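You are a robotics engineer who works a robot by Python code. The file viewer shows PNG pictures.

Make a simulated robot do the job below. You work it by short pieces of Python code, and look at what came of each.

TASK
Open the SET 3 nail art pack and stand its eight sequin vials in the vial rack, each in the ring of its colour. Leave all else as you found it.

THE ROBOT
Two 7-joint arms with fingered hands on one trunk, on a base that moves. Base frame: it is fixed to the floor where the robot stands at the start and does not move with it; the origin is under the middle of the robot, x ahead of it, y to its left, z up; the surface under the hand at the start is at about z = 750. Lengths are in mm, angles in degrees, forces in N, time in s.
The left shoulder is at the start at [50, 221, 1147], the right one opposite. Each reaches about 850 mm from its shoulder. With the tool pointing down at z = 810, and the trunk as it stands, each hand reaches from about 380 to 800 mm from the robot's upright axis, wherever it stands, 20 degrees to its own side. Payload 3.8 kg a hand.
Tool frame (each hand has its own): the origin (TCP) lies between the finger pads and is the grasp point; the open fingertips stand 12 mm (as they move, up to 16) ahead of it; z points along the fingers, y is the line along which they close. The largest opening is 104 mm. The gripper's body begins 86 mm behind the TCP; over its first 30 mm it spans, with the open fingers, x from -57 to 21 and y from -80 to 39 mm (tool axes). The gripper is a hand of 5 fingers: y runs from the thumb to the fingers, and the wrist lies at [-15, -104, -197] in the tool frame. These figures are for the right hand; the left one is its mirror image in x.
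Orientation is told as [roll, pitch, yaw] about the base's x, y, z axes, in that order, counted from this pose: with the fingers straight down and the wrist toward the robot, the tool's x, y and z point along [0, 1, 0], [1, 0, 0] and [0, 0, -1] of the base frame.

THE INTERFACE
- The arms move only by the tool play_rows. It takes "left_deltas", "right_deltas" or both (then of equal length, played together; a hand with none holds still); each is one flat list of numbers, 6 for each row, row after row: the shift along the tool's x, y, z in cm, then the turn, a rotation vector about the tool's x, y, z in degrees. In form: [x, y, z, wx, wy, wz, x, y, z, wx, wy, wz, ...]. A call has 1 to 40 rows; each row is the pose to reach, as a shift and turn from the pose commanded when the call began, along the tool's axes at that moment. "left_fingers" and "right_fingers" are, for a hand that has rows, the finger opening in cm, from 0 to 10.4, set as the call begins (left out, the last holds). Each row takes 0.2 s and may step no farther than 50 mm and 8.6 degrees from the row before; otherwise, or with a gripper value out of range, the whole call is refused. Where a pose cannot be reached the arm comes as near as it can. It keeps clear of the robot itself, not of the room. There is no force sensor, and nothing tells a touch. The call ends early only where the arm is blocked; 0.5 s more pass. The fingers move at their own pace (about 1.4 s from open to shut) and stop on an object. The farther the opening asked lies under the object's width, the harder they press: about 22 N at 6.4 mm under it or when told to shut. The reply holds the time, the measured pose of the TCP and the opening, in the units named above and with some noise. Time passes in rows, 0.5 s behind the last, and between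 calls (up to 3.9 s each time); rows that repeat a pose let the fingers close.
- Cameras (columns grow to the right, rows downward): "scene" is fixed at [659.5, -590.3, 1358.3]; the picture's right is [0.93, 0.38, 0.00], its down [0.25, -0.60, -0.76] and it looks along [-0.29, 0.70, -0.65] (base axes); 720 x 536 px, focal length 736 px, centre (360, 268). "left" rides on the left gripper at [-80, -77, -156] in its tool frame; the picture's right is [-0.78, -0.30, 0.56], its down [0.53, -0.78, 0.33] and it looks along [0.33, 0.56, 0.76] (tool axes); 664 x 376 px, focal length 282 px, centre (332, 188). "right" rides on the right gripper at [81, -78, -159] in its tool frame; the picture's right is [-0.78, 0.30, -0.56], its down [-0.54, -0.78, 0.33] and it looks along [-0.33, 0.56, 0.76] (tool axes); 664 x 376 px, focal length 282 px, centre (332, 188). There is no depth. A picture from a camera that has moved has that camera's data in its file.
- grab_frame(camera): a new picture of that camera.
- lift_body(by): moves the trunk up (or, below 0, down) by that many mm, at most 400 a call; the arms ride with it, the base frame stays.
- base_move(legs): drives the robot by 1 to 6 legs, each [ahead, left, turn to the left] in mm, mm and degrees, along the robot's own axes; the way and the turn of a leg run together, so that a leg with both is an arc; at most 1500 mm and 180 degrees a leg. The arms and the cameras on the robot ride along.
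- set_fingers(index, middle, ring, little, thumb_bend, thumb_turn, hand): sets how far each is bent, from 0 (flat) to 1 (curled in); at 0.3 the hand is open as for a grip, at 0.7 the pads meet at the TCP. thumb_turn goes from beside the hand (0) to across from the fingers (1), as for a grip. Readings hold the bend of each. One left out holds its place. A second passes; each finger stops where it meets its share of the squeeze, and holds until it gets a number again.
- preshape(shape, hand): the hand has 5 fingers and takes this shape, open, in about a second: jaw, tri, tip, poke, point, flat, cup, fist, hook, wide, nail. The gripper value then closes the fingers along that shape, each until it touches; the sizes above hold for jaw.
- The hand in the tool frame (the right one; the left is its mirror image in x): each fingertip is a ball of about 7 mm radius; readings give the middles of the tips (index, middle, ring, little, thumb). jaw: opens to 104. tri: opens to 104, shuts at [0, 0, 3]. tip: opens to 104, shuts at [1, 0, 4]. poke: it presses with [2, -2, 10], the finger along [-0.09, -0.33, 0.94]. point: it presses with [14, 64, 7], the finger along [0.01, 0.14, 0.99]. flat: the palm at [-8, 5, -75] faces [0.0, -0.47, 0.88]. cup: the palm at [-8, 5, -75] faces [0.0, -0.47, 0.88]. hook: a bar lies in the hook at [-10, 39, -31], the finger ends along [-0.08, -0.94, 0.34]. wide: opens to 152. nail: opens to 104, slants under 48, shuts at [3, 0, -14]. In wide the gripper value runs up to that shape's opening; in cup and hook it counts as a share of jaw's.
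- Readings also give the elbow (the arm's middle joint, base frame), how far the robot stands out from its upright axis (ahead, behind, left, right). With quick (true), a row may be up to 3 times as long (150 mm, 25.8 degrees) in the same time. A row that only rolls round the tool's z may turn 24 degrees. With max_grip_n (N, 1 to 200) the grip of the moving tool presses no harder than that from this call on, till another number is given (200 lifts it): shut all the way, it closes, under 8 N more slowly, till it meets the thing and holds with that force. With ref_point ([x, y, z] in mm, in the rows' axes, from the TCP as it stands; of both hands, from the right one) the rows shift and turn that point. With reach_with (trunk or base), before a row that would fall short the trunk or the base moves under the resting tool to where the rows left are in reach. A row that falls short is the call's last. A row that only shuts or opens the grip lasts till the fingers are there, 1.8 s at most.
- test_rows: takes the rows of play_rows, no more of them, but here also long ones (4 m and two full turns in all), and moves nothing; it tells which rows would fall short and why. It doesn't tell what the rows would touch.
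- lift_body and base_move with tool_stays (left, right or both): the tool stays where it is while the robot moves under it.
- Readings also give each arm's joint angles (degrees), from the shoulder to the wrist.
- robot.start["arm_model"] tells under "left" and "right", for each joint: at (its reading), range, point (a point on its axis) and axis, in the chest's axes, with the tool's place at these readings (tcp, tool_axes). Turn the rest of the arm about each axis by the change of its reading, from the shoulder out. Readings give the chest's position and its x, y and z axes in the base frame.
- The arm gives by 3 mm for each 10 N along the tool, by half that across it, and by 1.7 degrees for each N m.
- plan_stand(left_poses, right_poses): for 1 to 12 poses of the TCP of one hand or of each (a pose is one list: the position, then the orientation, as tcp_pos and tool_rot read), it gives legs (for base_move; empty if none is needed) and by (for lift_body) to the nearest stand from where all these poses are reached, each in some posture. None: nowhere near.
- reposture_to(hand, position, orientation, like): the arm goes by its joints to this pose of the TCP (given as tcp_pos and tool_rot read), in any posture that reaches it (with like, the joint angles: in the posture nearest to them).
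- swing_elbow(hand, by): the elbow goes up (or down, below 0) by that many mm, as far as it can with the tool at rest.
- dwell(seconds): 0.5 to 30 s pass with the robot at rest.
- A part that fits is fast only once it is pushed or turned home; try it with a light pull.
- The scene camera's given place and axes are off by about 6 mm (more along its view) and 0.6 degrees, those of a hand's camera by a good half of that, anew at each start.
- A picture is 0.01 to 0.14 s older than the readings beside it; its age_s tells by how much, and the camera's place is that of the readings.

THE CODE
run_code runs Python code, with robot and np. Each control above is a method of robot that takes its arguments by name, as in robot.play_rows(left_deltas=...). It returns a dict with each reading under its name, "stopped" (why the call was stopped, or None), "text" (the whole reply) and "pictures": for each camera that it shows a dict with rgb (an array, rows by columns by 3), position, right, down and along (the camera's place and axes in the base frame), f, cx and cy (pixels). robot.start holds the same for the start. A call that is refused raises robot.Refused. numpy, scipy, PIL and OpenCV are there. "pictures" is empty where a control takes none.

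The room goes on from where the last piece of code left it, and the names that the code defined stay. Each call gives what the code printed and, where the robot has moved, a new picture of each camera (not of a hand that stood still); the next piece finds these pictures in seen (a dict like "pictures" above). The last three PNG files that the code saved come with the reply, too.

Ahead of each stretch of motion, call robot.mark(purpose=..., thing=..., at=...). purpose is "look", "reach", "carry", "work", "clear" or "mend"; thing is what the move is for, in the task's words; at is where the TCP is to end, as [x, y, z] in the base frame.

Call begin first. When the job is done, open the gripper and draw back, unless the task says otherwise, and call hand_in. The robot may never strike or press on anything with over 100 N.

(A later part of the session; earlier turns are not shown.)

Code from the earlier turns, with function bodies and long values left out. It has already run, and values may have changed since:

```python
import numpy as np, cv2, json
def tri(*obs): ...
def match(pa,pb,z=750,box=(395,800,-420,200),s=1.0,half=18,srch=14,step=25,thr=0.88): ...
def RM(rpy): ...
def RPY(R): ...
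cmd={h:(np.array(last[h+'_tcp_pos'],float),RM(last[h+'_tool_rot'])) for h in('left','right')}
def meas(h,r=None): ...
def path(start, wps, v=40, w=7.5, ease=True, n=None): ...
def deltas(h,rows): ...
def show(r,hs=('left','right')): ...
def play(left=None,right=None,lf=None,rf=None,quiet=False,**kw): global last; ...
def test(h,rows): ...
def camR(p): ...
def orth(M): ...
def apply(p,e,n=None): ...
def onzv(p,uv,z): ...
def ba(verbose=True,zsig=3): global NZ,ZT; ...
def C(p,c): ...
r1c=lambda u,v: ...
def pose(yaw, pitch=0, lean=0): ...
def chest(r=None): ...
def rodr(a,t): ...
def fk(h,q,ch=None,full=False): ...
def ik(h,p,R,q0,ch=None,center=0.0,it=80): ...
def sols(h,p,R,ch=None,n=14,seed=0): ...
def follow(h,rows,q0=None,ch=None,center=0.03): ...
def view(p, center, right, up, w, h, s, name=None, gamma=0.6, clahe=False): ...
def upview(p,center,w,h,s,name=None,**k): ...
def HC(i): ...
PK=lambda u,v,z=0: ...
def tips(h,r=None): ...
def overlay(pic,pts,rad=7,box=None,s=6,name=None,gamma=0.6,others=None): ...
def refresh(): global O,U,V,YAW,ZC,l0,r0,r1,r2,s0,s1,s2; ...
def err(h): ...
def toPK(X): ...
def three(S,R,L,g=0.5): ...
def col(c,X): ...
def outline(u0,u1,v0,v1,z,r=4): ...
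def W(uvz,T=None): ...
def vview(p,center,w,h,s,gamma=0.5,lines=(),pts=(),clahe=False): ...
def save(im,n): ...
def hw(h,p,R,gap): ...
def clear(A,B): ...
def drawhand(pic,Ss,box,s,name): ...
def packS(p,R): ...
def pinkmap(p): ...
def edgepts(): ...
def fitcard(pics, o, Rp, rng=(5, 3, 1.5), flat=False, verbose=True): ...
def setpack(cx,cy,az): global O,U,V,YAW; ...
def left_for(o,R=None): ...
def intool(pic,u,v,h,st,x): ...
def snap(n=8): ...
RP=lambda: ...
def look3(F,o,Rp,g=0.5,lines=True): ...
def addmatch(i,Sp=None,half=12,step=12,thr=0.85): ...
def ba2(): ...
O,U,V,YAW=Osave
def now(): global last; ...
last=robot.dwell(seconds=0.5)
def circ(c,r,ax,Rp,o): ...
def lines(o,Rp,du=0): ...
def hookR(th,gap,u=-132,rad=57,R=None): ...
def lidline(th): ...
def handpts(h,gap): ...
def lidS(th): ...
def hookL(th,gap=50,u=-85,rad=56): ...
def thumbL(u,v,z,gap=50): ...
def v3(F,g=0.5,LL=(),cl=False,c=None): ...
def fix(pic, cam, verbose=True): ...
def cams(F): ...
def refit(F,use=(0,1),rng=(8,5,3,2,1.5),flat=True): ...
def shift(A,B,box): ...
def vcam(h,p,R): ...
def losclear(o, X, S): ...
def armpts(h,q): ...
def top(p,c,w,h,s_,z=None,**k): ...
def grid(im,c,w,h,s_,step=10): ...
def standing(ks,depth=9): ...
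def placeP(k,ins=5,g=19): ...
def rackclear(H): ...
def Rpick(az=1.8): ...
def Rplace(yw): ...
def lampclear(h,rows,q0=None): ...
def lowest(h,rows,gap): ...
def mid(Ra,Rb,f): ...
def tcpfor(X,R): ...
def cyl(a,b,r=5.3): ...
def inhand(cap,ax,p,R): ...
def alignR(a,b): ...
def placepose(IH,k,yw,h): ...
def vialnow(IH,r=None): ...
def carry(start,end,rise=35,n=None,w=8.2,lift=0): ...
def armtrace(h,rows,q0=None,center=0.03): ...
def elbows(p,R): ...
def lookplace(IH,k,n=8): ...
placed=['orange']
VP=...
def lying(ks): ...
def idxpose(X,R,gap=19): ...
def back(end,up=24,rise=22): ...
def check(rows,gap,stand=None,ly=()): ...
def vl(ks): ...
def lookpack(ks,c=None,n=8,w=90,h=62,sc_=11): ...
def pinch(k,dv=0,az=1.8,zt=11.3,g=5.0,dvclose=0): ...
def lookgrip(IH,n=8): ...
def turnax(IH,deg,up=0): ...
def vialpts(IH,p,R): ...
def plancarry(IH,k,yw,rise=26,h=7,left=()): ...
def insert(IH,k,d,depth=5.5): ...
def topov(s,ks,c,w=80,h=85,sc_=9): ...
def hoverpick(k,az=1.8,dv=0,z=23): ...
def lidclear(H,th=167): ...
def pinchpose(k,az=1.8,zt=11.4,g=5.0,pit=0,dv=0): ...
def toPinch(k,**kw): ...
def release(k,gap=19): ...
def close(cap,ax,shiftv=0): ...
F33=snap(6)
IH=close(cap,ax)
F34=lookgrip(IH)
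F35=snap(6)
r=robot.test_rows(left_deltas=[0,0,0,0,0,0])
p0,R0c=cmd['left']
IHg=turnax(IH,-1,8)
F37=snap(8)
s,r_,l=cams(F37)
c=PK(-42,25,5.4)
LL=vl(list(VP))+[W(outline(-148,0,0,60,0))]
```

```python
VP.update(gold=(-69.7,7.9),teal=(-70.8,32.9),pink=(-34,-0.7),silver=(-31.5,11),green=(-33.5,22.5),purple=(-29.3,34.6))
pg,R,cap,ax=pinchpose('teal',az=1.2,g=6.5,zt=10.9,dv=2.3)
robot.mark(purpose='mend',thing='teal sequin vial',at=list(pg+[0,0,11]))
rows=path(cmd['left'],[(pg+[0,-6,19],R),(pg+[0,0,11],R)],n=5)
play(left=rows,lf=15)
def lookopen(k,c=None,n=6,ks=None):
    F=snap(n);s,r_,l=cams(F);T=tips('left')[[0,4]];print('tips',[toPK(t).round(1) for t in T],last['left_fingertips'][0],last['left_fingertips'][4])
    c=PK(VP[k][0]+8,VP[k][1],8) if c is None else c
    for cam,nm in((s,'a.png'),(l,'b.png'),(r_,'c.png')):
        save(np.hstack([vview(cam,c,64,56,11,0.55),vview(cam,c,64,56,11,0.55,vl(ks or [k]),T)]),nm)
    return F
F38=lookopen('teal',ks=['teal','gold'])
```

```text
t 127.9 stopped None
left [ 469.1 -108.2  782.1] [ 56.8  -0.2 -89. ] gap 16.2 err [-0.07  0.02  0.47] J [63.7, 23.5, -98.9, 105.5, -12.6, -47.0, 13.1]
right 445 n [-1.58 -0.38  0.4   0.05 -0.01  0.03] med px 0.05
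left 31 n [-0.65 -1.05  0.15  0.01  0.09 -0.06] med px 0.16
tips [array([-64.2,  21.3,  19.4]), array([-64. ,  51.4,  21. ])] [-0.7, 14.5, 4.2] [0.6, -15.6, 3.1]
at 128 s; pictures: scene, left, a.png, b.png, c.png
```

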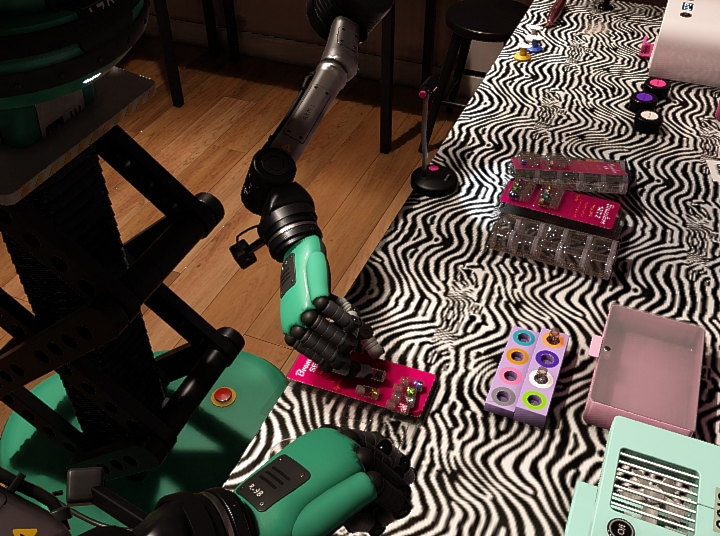

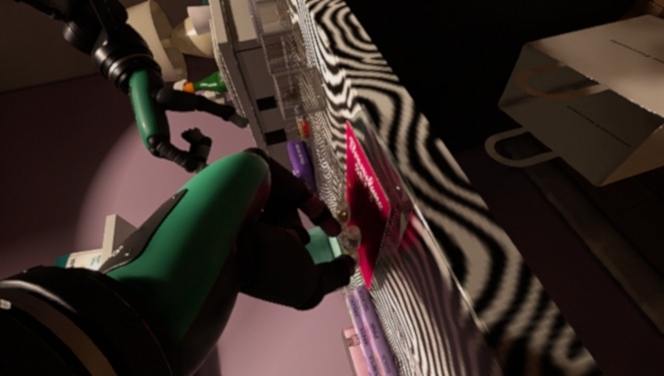

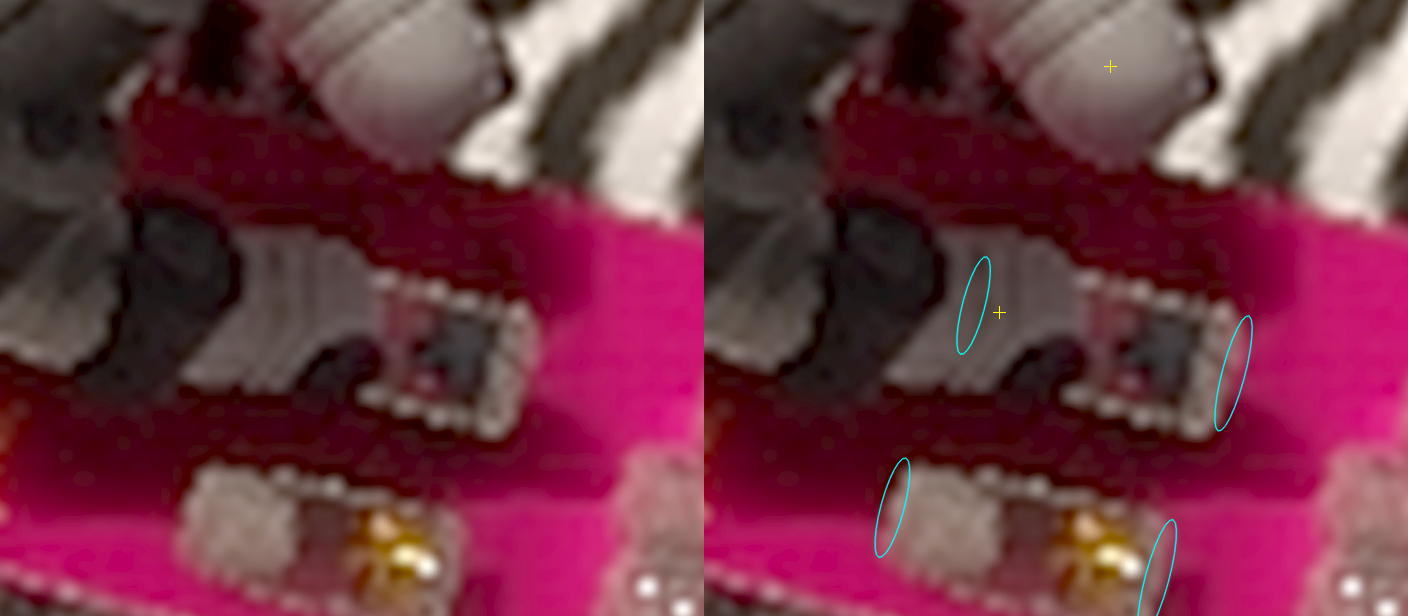

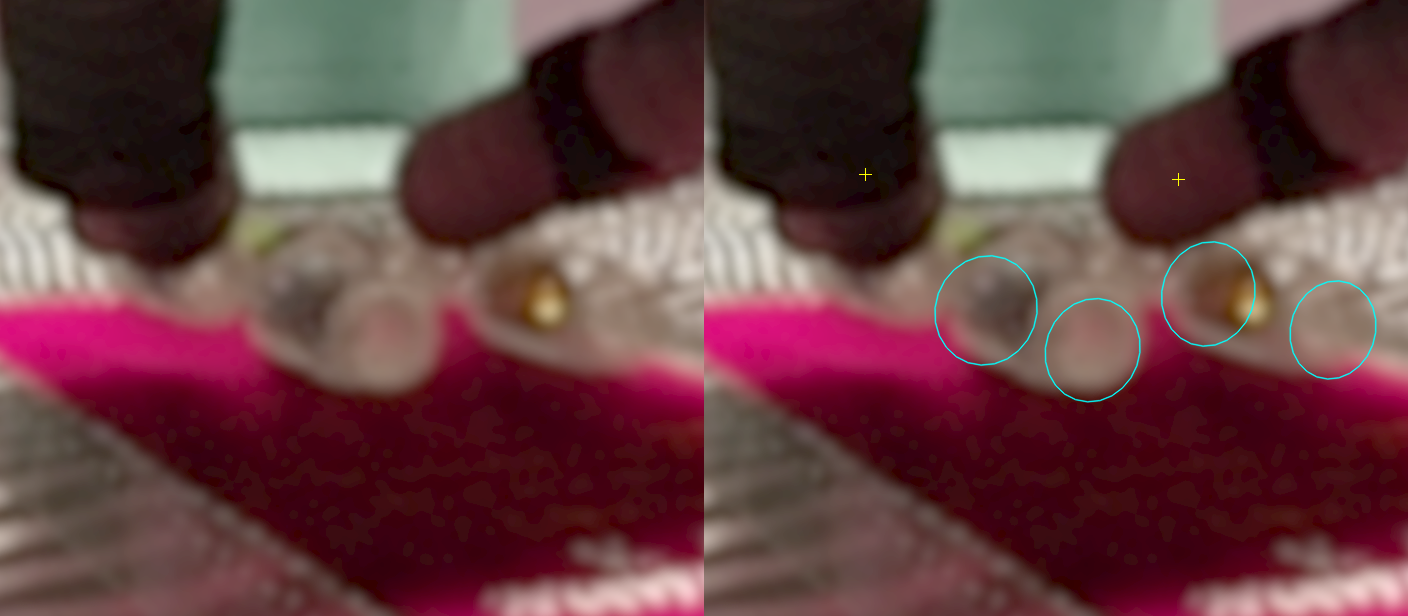

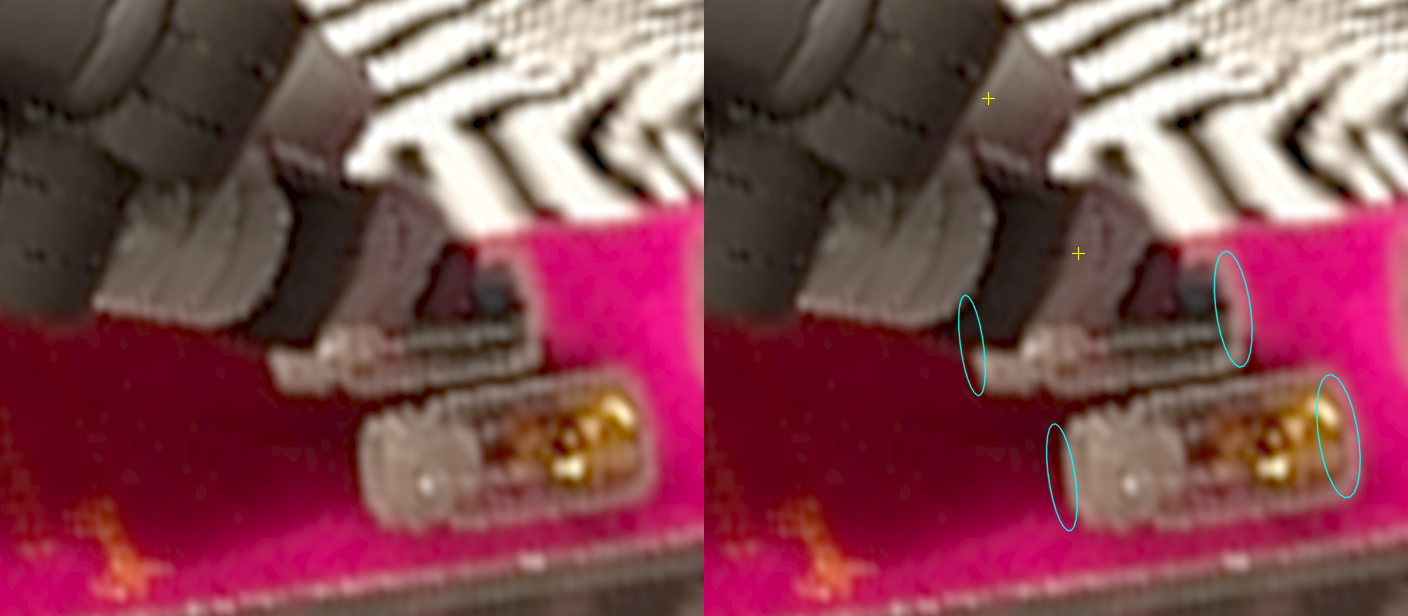

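```python
p0,R0c=cmd['left']
rows=[(p0+dv*V+[0,0,-dz],R0c) for dv,dz in((-0.3,4.5),(1.2,6.9),(3.3,7.2),(5.2,7.5),(4.7,9.6),(4.0,11.2))]
robot.mark(purpose='reach',thing='teal sequin vial',at=list(rows[-1][0]))
play(left=rows)
VP['teal']=(-70.8,38.5)
F39=lookopen('teal',ks=['teal','gold'])
```

```text
t 129.3 stopped None
left [ 469.  -103.6  771.1] [ 56.8  -0.2 -89. ] gap 16.3 err [-0.04  0.63  0.67] J [62.3, 23.9, -99.0, 104.4, -14.6, -45.8, 13.9]
right 455 n [-1.56 -0.41  0.38  0.05 -0.01  0.03] med px 0.06
left 14 n [-0.24  0.2  -0.34  0.05  0.04  0.03] med px 0.21
tips [array([-64.1,  25.9,   8.4]), array([-63.9,  56. ,  10. ])] [-0.7, 14.5, 4.2] [0.6, -15.6, 3.1]
at 129 s; pictures: scene, left, a.png, b.png, c.png
```

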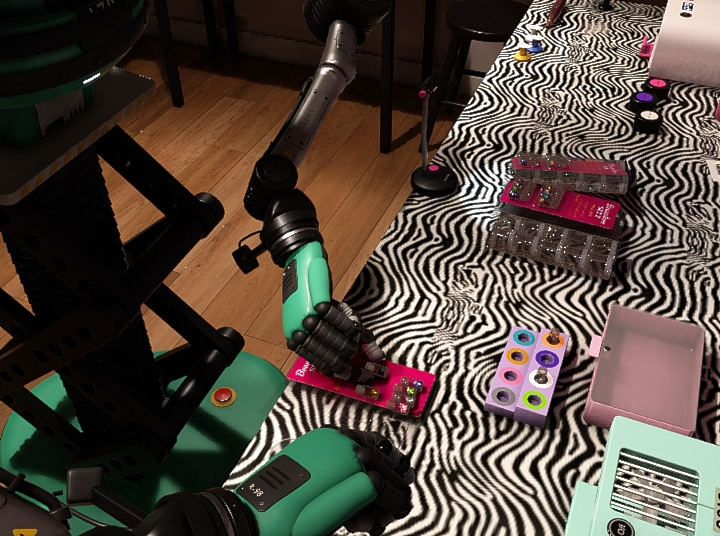

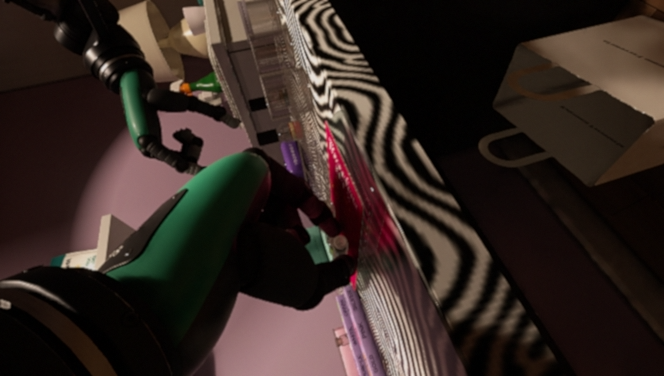

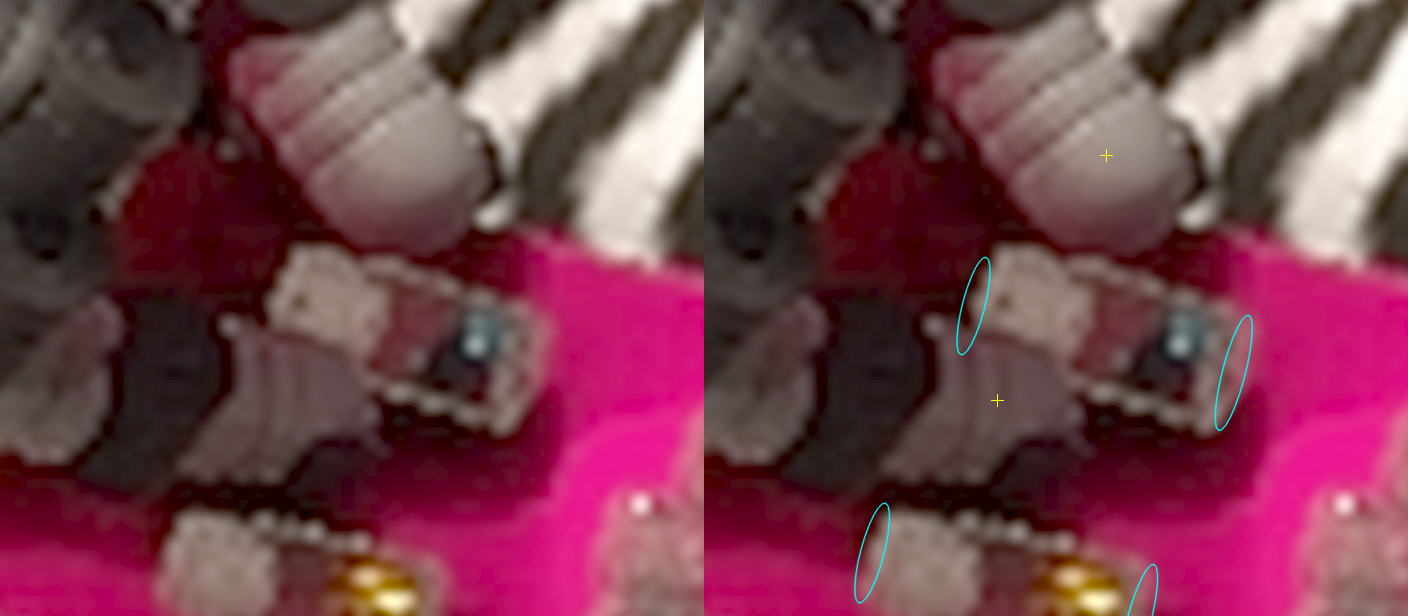

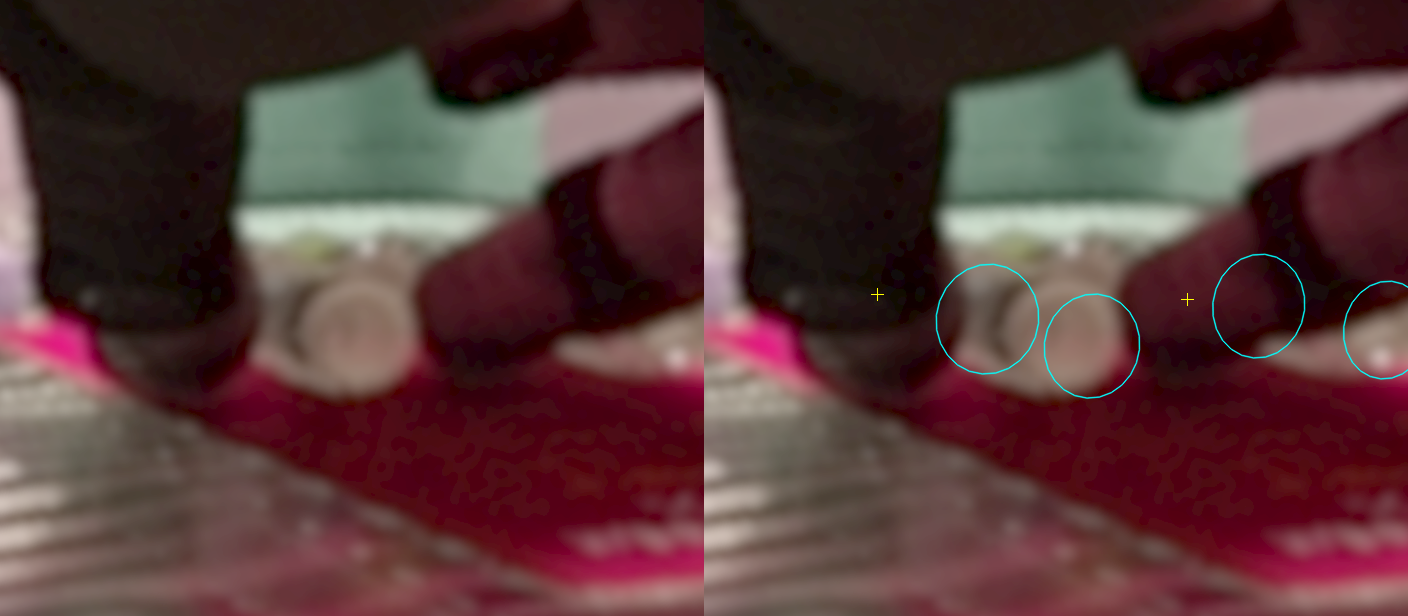

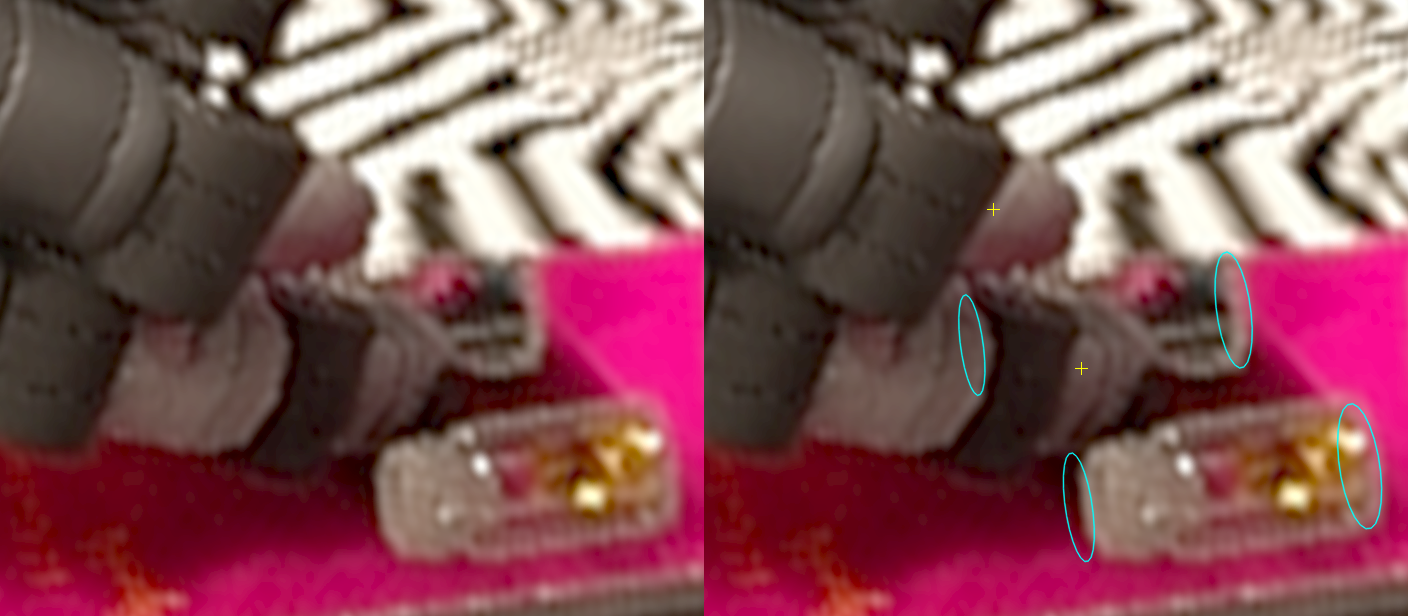

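```python
def close(cap,ax,f=4.5):
    play(left=[cmd['left']],lf=0,max_grip_n=f)
    T=tips('left')[[0,4]];print('tips',[toPK(t).round(1) for t in T],'apart',np.linalg.norm(T[0]-T[1]).round(1))
    p,Rm=meas('left');IH=inhand(cap,ax,p,Rm);ft=np.array(last['left_fingertips']);IH['cap'][1]=(ft[0,1]+ft[4,1])/2+0.45-6.5*IH['ax'][1];print(IH);return IH
def lift(k,zs=(2,7,15)):
    p0,R0c=cmd['left'];robot.mark(purpose='carry',thing=k+' sequin vial',at=list(p0+[0,0,zs[-1]]))
    play(left=[(p0+[0,0,z],R0c) for z in zs]);print(last['left_fingertips'][0],last['left_fingertips'][4])
a=np.radians(0);IH=close(PK(-70.4,40.5,5.4),np.array([np.cos(a),np.sin(a),0]))
lift('teal');F40=lookgrip(IH)
```

```text
t 130.2 stopped None
left [ 469.  -103.6  771.3] [ 56.8  -0.2 -89. ] gap 10.0 err [-0.04  0.63  0.87] J [62.3, 23.9, -99.0, 104.4, -14.6, -45.8, 13.9]
tips [array([-64.3,  29.5,   8.5]), array([-64.4,  50.4,   9.7])] apart 20.9
{'cap': array([-6.91,  0.79,  0.54]), 'ax': array([0.55, 0.02, 0.84])}
t 131.3 stopped None
left [ 469.1 -103.8  786.4] [ 56.8  -0.2 -89. ] gap 9.3 err [0.06 0.43 0.97] J [64.7, 24.4, -99.5, 106.8, -12.2, -47.3, 13.6]
[-0.9, 10.2, 3.1] [-0.1, -10.0, 3.1]
right 452 n [-1.61 -0.42  0.45  0.05 -0.02  0.03] med px 0.06
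left 40 n [-0.45  0.52 -0.17 -0.01  0.05  0.07] med px 0.11
at 131 s; pictures: scene, left, a.png, b.png, c.png
```

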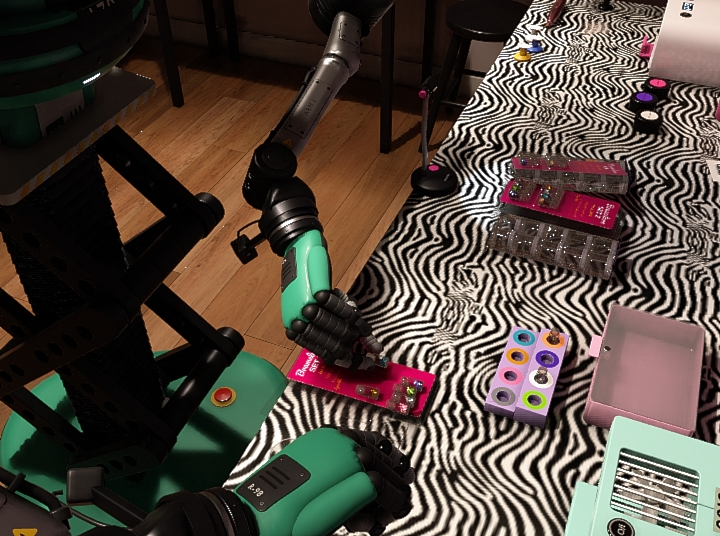

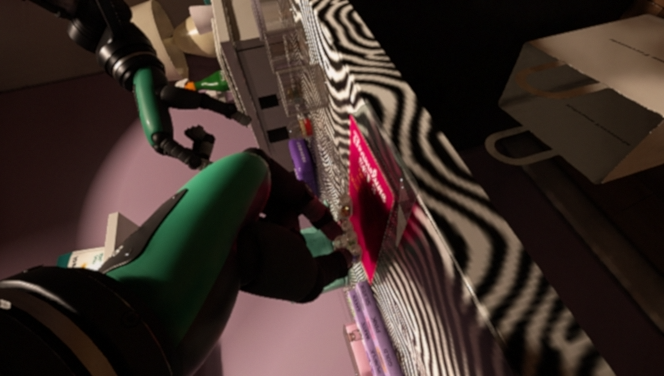

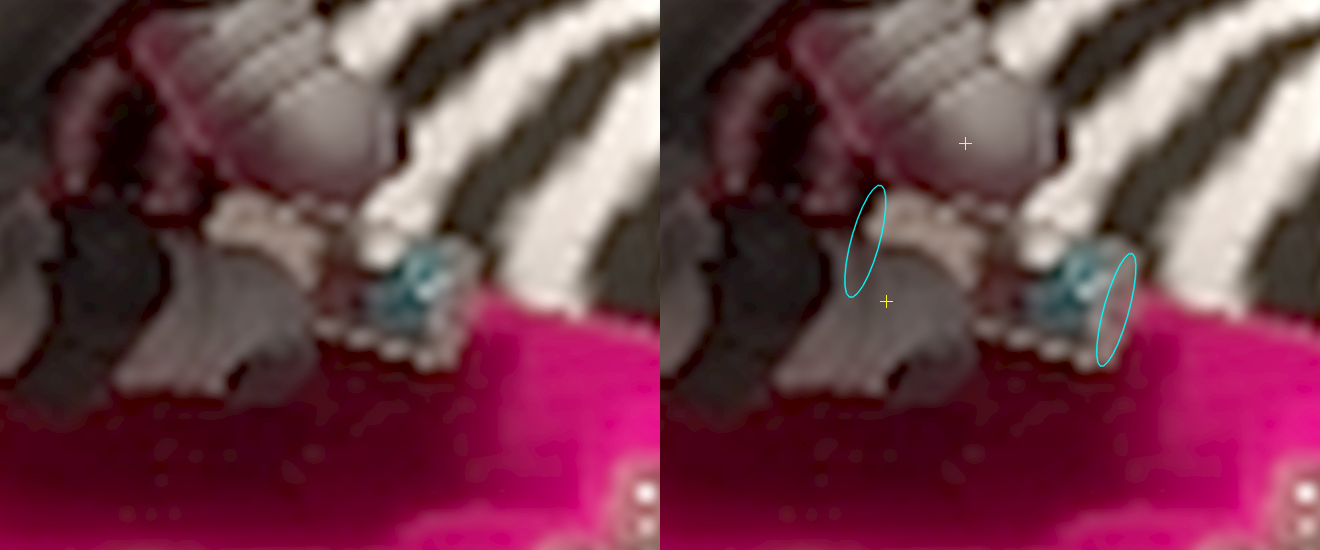

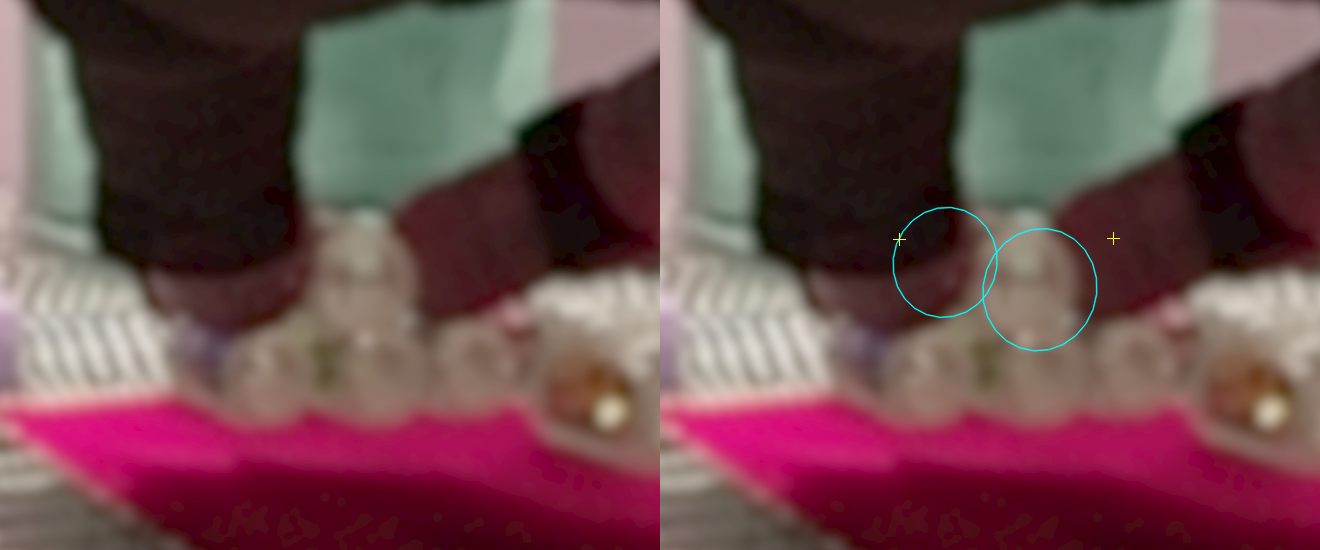

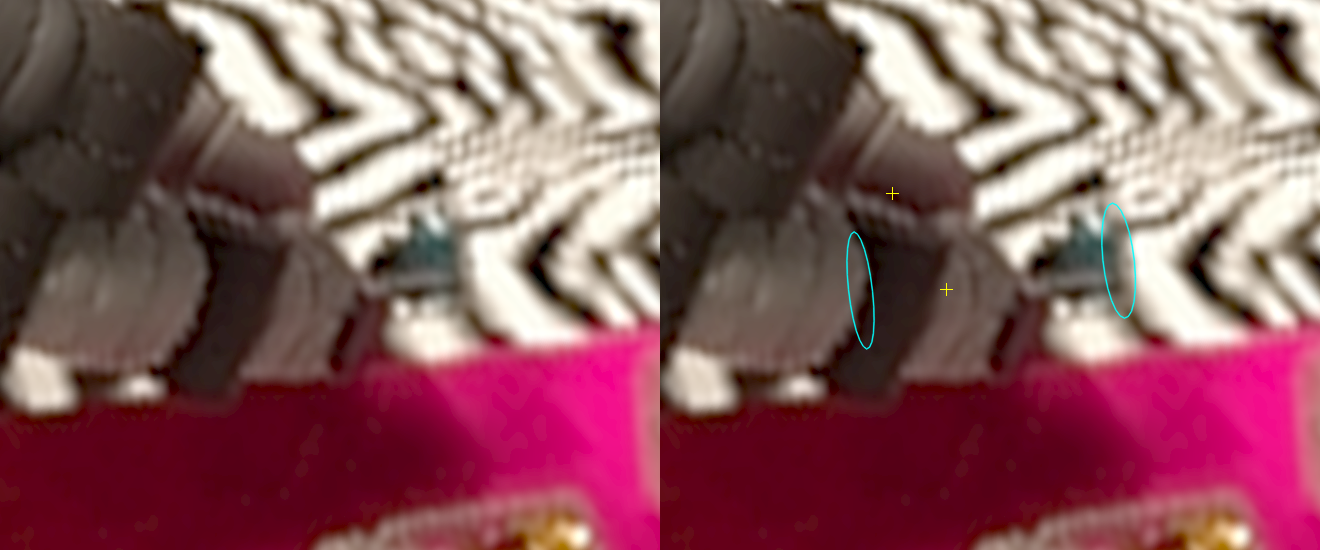

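```python
del VP['teal']
BIAS=np.array([-0.9,-1.0,0])
def plancarry(IH,k,yw,rise=26,h=7,left=(),lifted=True):
    p0,Ra=cmd['left'];tg=placepose(IH,k,yw,h);tg=(tg[0]+BIAS,tg[1])
    rows=carry((p0,Ra),tg,rise=rise) if lifted else [(p0+[0,0,3],Ra),(p0+[0,0,10],Ra)]+carry((p0+[0,0,18],Ra),tg,rise=rise)
    check(rows,8,ly=left)
    print('vial-standing',[round(clear(vialpts(IH,p,R),standing(placed,8))) for p,R in rows])
    print('vial-rack',[round(rackclear(vialpts(IH,p,R))) for p,R in rows])
    if left: print('vial-lying',[round(clear(vialpts(IH,p,R),lying(left))) for p,R in rows])
    return rows
def room(IH,k,yws=(25,35,45,55),dep=4.5):
    for yw in yws:
        p,R=placepose(IH,k,yw,-dep);print(k,yw,[(round(rackclear(hw('left',p,R,g)),1),round(clear(hw('left',p,R,g),standing(placed,8)),1)) for g in(6,15)])
room(IH,'teal')
rows=plancarry(IH,'teal',42,left=list(VP))
```

```text
teal 25 [(np.float64(1.7), np.float64(9.0)), (np.float64(-1.6), np.float64(8.0))]
teal 35 [(np.float64(3.0), np.float64(12.7)), (np.float64(-0.2), np.float64(11.5))]
teal 45 [(np.float64(4.5), np.float64(15.6)), (np.float64(1.6), np.float64(14.1))]
teal 55 [(np.float64(5.9), np.float64(17.4)), (np.float64(3.8), np.float64(16.6))]
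n 20 lamp 102 standing [161, 158, 152, 143, 132, 121, 109, 97, 85, 75, 67, 58, 46, 36, 28, 22, 18, 17, 16, 15]
low [32, 36, 39, 42, 44, 46, 47, 48, 49, 50, 50, 50, 49, 49, 48, 46, 44, 42, 38, 32]
lying [19, 26, 31, 31, 34, 39, 46, 54, 61, 69, 77, 86, 93, 99, 105, 109, 112, 112, 111, 109]
every row is in reach
vial-standing [150, 146, 140, 132, 123, 113, 103, 93, 83, 75, 68, 57, 46, 37, 29, 24, 21, 20, 20, 20]
vial-rack [31, 35, 38, 40, 42, 44, 45, 46, 46, 46, 39, 33, 28, 25, 23, 20, 16, 14, 10, 5]
vial-lying [20, 22, 23, 26, 32, 37, 44, 51, 59, 69, 80, 91, 101, 111, 119, 125, 128, 128, 127, 126]
at 131 s; pictures: scene
```

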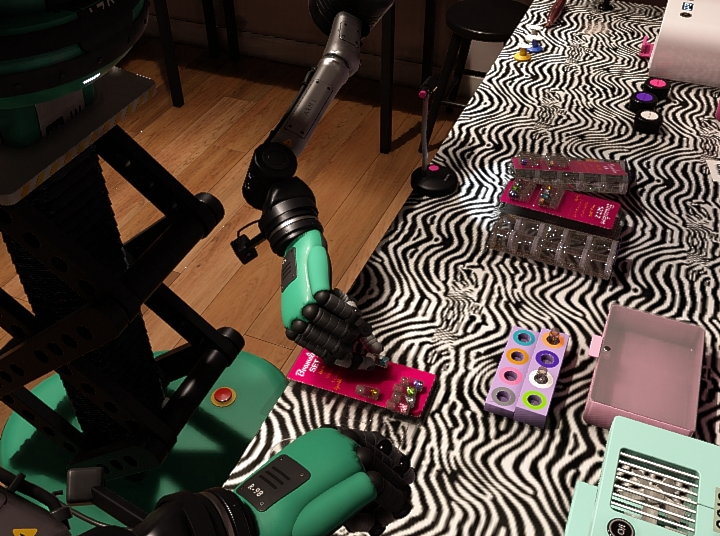

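```python
rows=plancarry(IH,'teal',50,left=list(VP))
robot.mark(purpose='carry',thing='teal sequin vial',at=list(rows[-1][0]))
play(left=rows)
F41=lookplace(IH,'teal')
```

```text
n 21 lamp 109 standing [161, 159, 153, 145, 135, 124, 113, 101, 90, 80, 71, 65, 54, 43, 35, 28, 23, 19, 18, 17, 17]
low [32, 36, 38, 41, 43, 45, 46, 48, 49, 49, 50, 50, 49, 49, 48, 47, 46, 44, 42, 38, 32]
lying [19, 25, 31, 31, 33, 38, 44, 51, 57, 64, 71, 80, 86, 92, 98, 103, 107, 109, 109, 108, 106]
every row is in reach
vial-standing [150, 147, 141, 134, 126, 116, 107, 97, 88, 79, 71, 63, 52, 43, 35, 28, 23, 21, 20, 20, 20]
vial-rack [31, 34, 38, 40, 42, 44, 45, 46, 46, 46, 43, 36, 31, 27, 25, 23, 20, 16, 13, 10, 5]
vial-lying [20, 22, 23, 26, 30, 36, 42, 48, 55, 64, 74, 85, 95, 105, 113, 121, 126, 128, 128, 127, 126]
t 136.0 stopped None
left [608.5   1.6 791.4] [-33.3   1.   50. ] gap 9.4 err [ 0.69 -0.96 -0.81] J [37.5, 4.8, -44.7, 85.6, -16.1, -77.5, 106.7]
right 457 n [-1.57 -0.34  0.31  0.05 -0.02  0.03] med px 0.05
left 125 n [ 0.53 -0.74  0.76 -0.15 -0.02 -0.07] med px 0.1
cap [613.69  -1.65 794.73] bottom [613.73  -1.68 770.43] rel ring [-0.18 -1.99  6.2 ] elbow [212.5, 221.2, 904.2]
at 136 s; pictures: scene, left, a.png, b.png, c.png
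```

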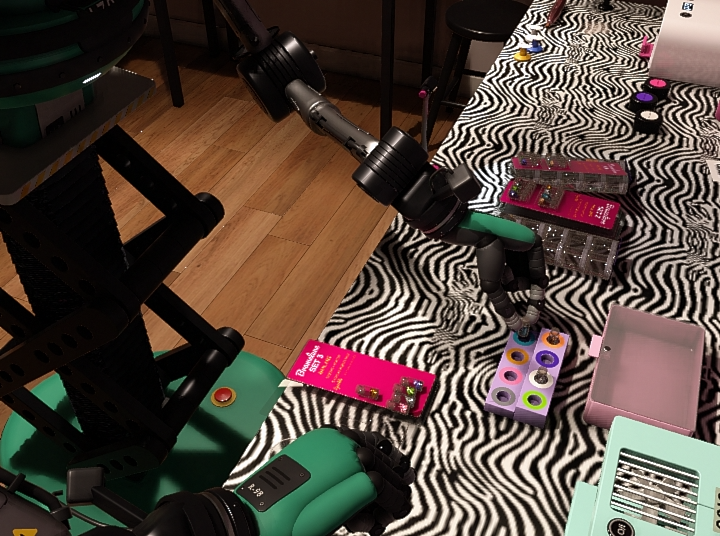

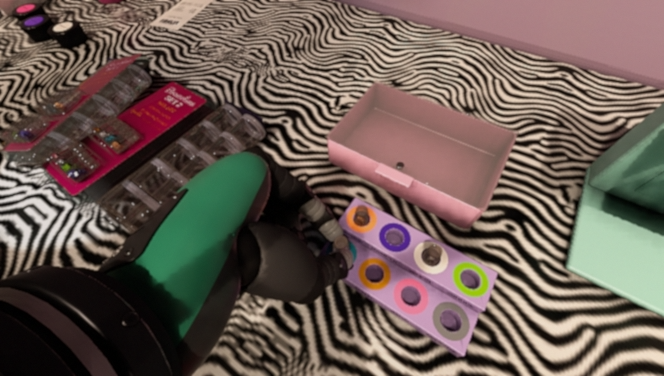

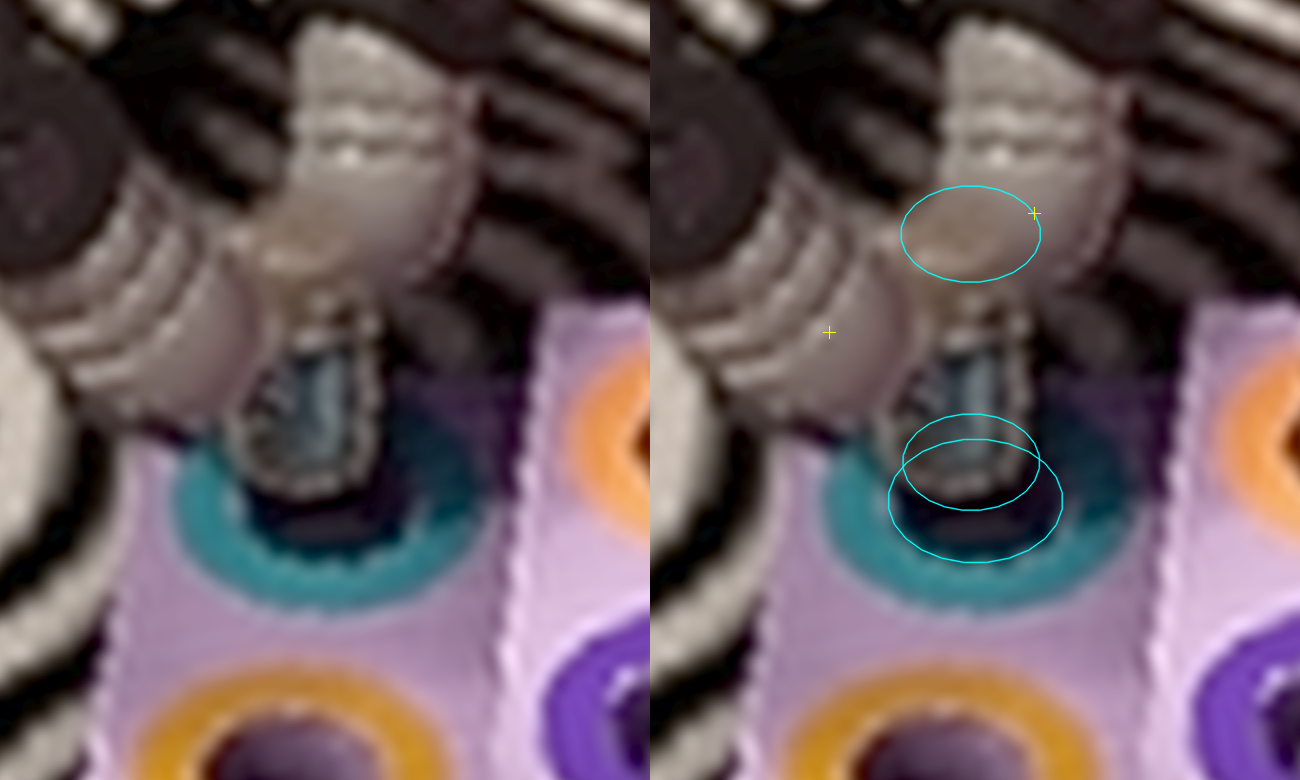

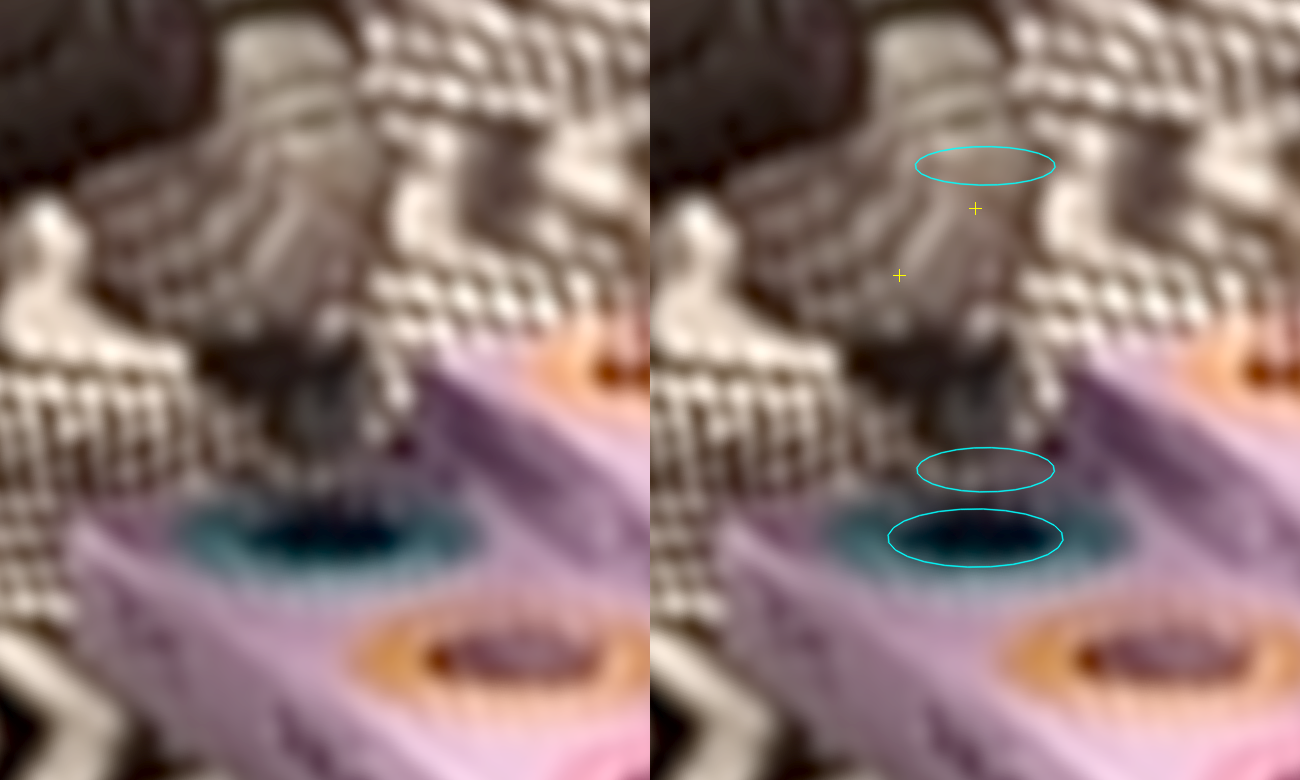

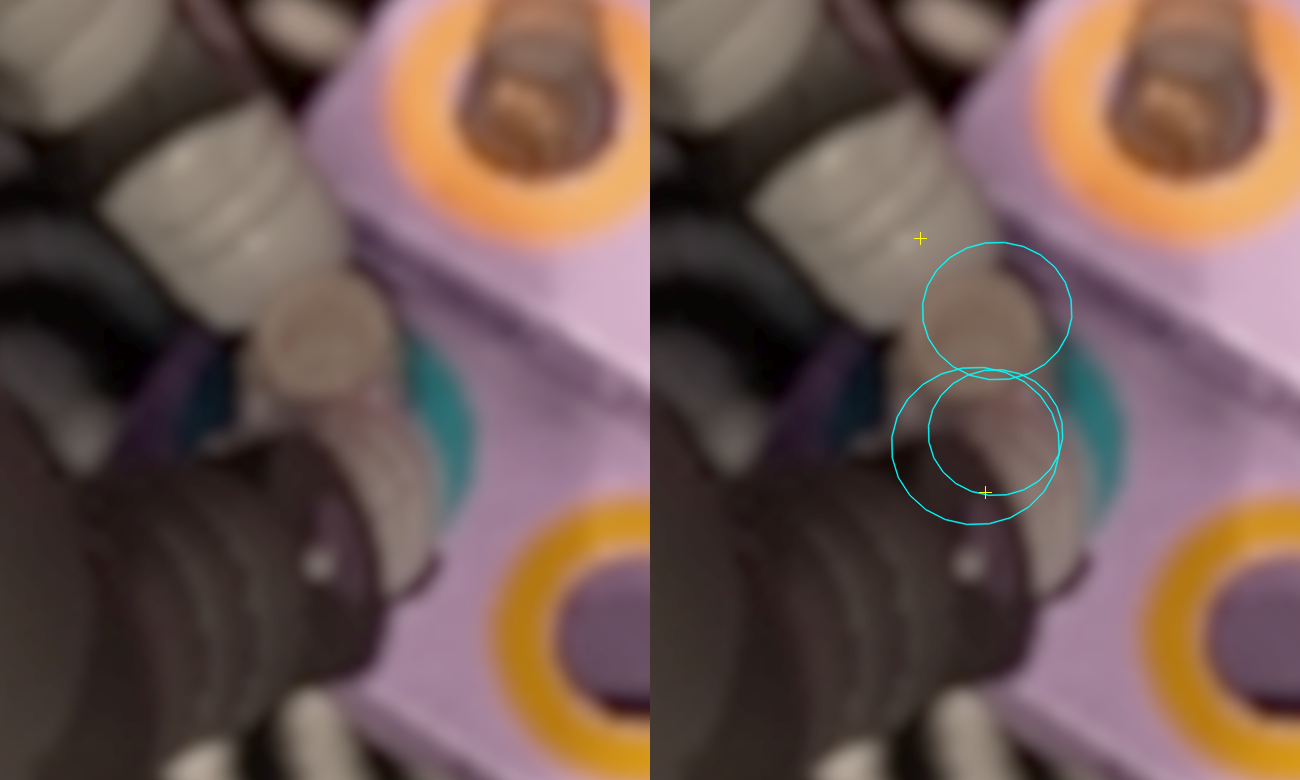

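```python
insert(IH,'teal',(1.5,0.8),4.5)
F42=lookplace(IH,'teal')
s=cams(F42)[0];save(topov(s,list(VP),PK(-42,25,5.4)),'c.png')
```

```text
t 137.3 stopped None
left [609.1   3.2 780.4] [-33.3   1.   50. ] gap 9.4 err [-0.21 -0.16 -0.71] J [37.6, 5.3, -45.6, 84.1, -15.9, -76.0, 108.1]
right 450 n [-1.52 -0.34  0.39  0.05 -0.02  0.03] med px 0.05
left 116 n [-0.6  -0.72  0.61 -0.04 -0.03  0.01] med px 0.1
cap [614.29  -0.05 783.73] bottom [614.33  -0.08 759.43] rel ring [ 0.42 -0.39 -4.8 ] elbow [213.1, 229.4, 900.2]
at 137 s; pictures: scene, left, a.png, b.png, c.png
```

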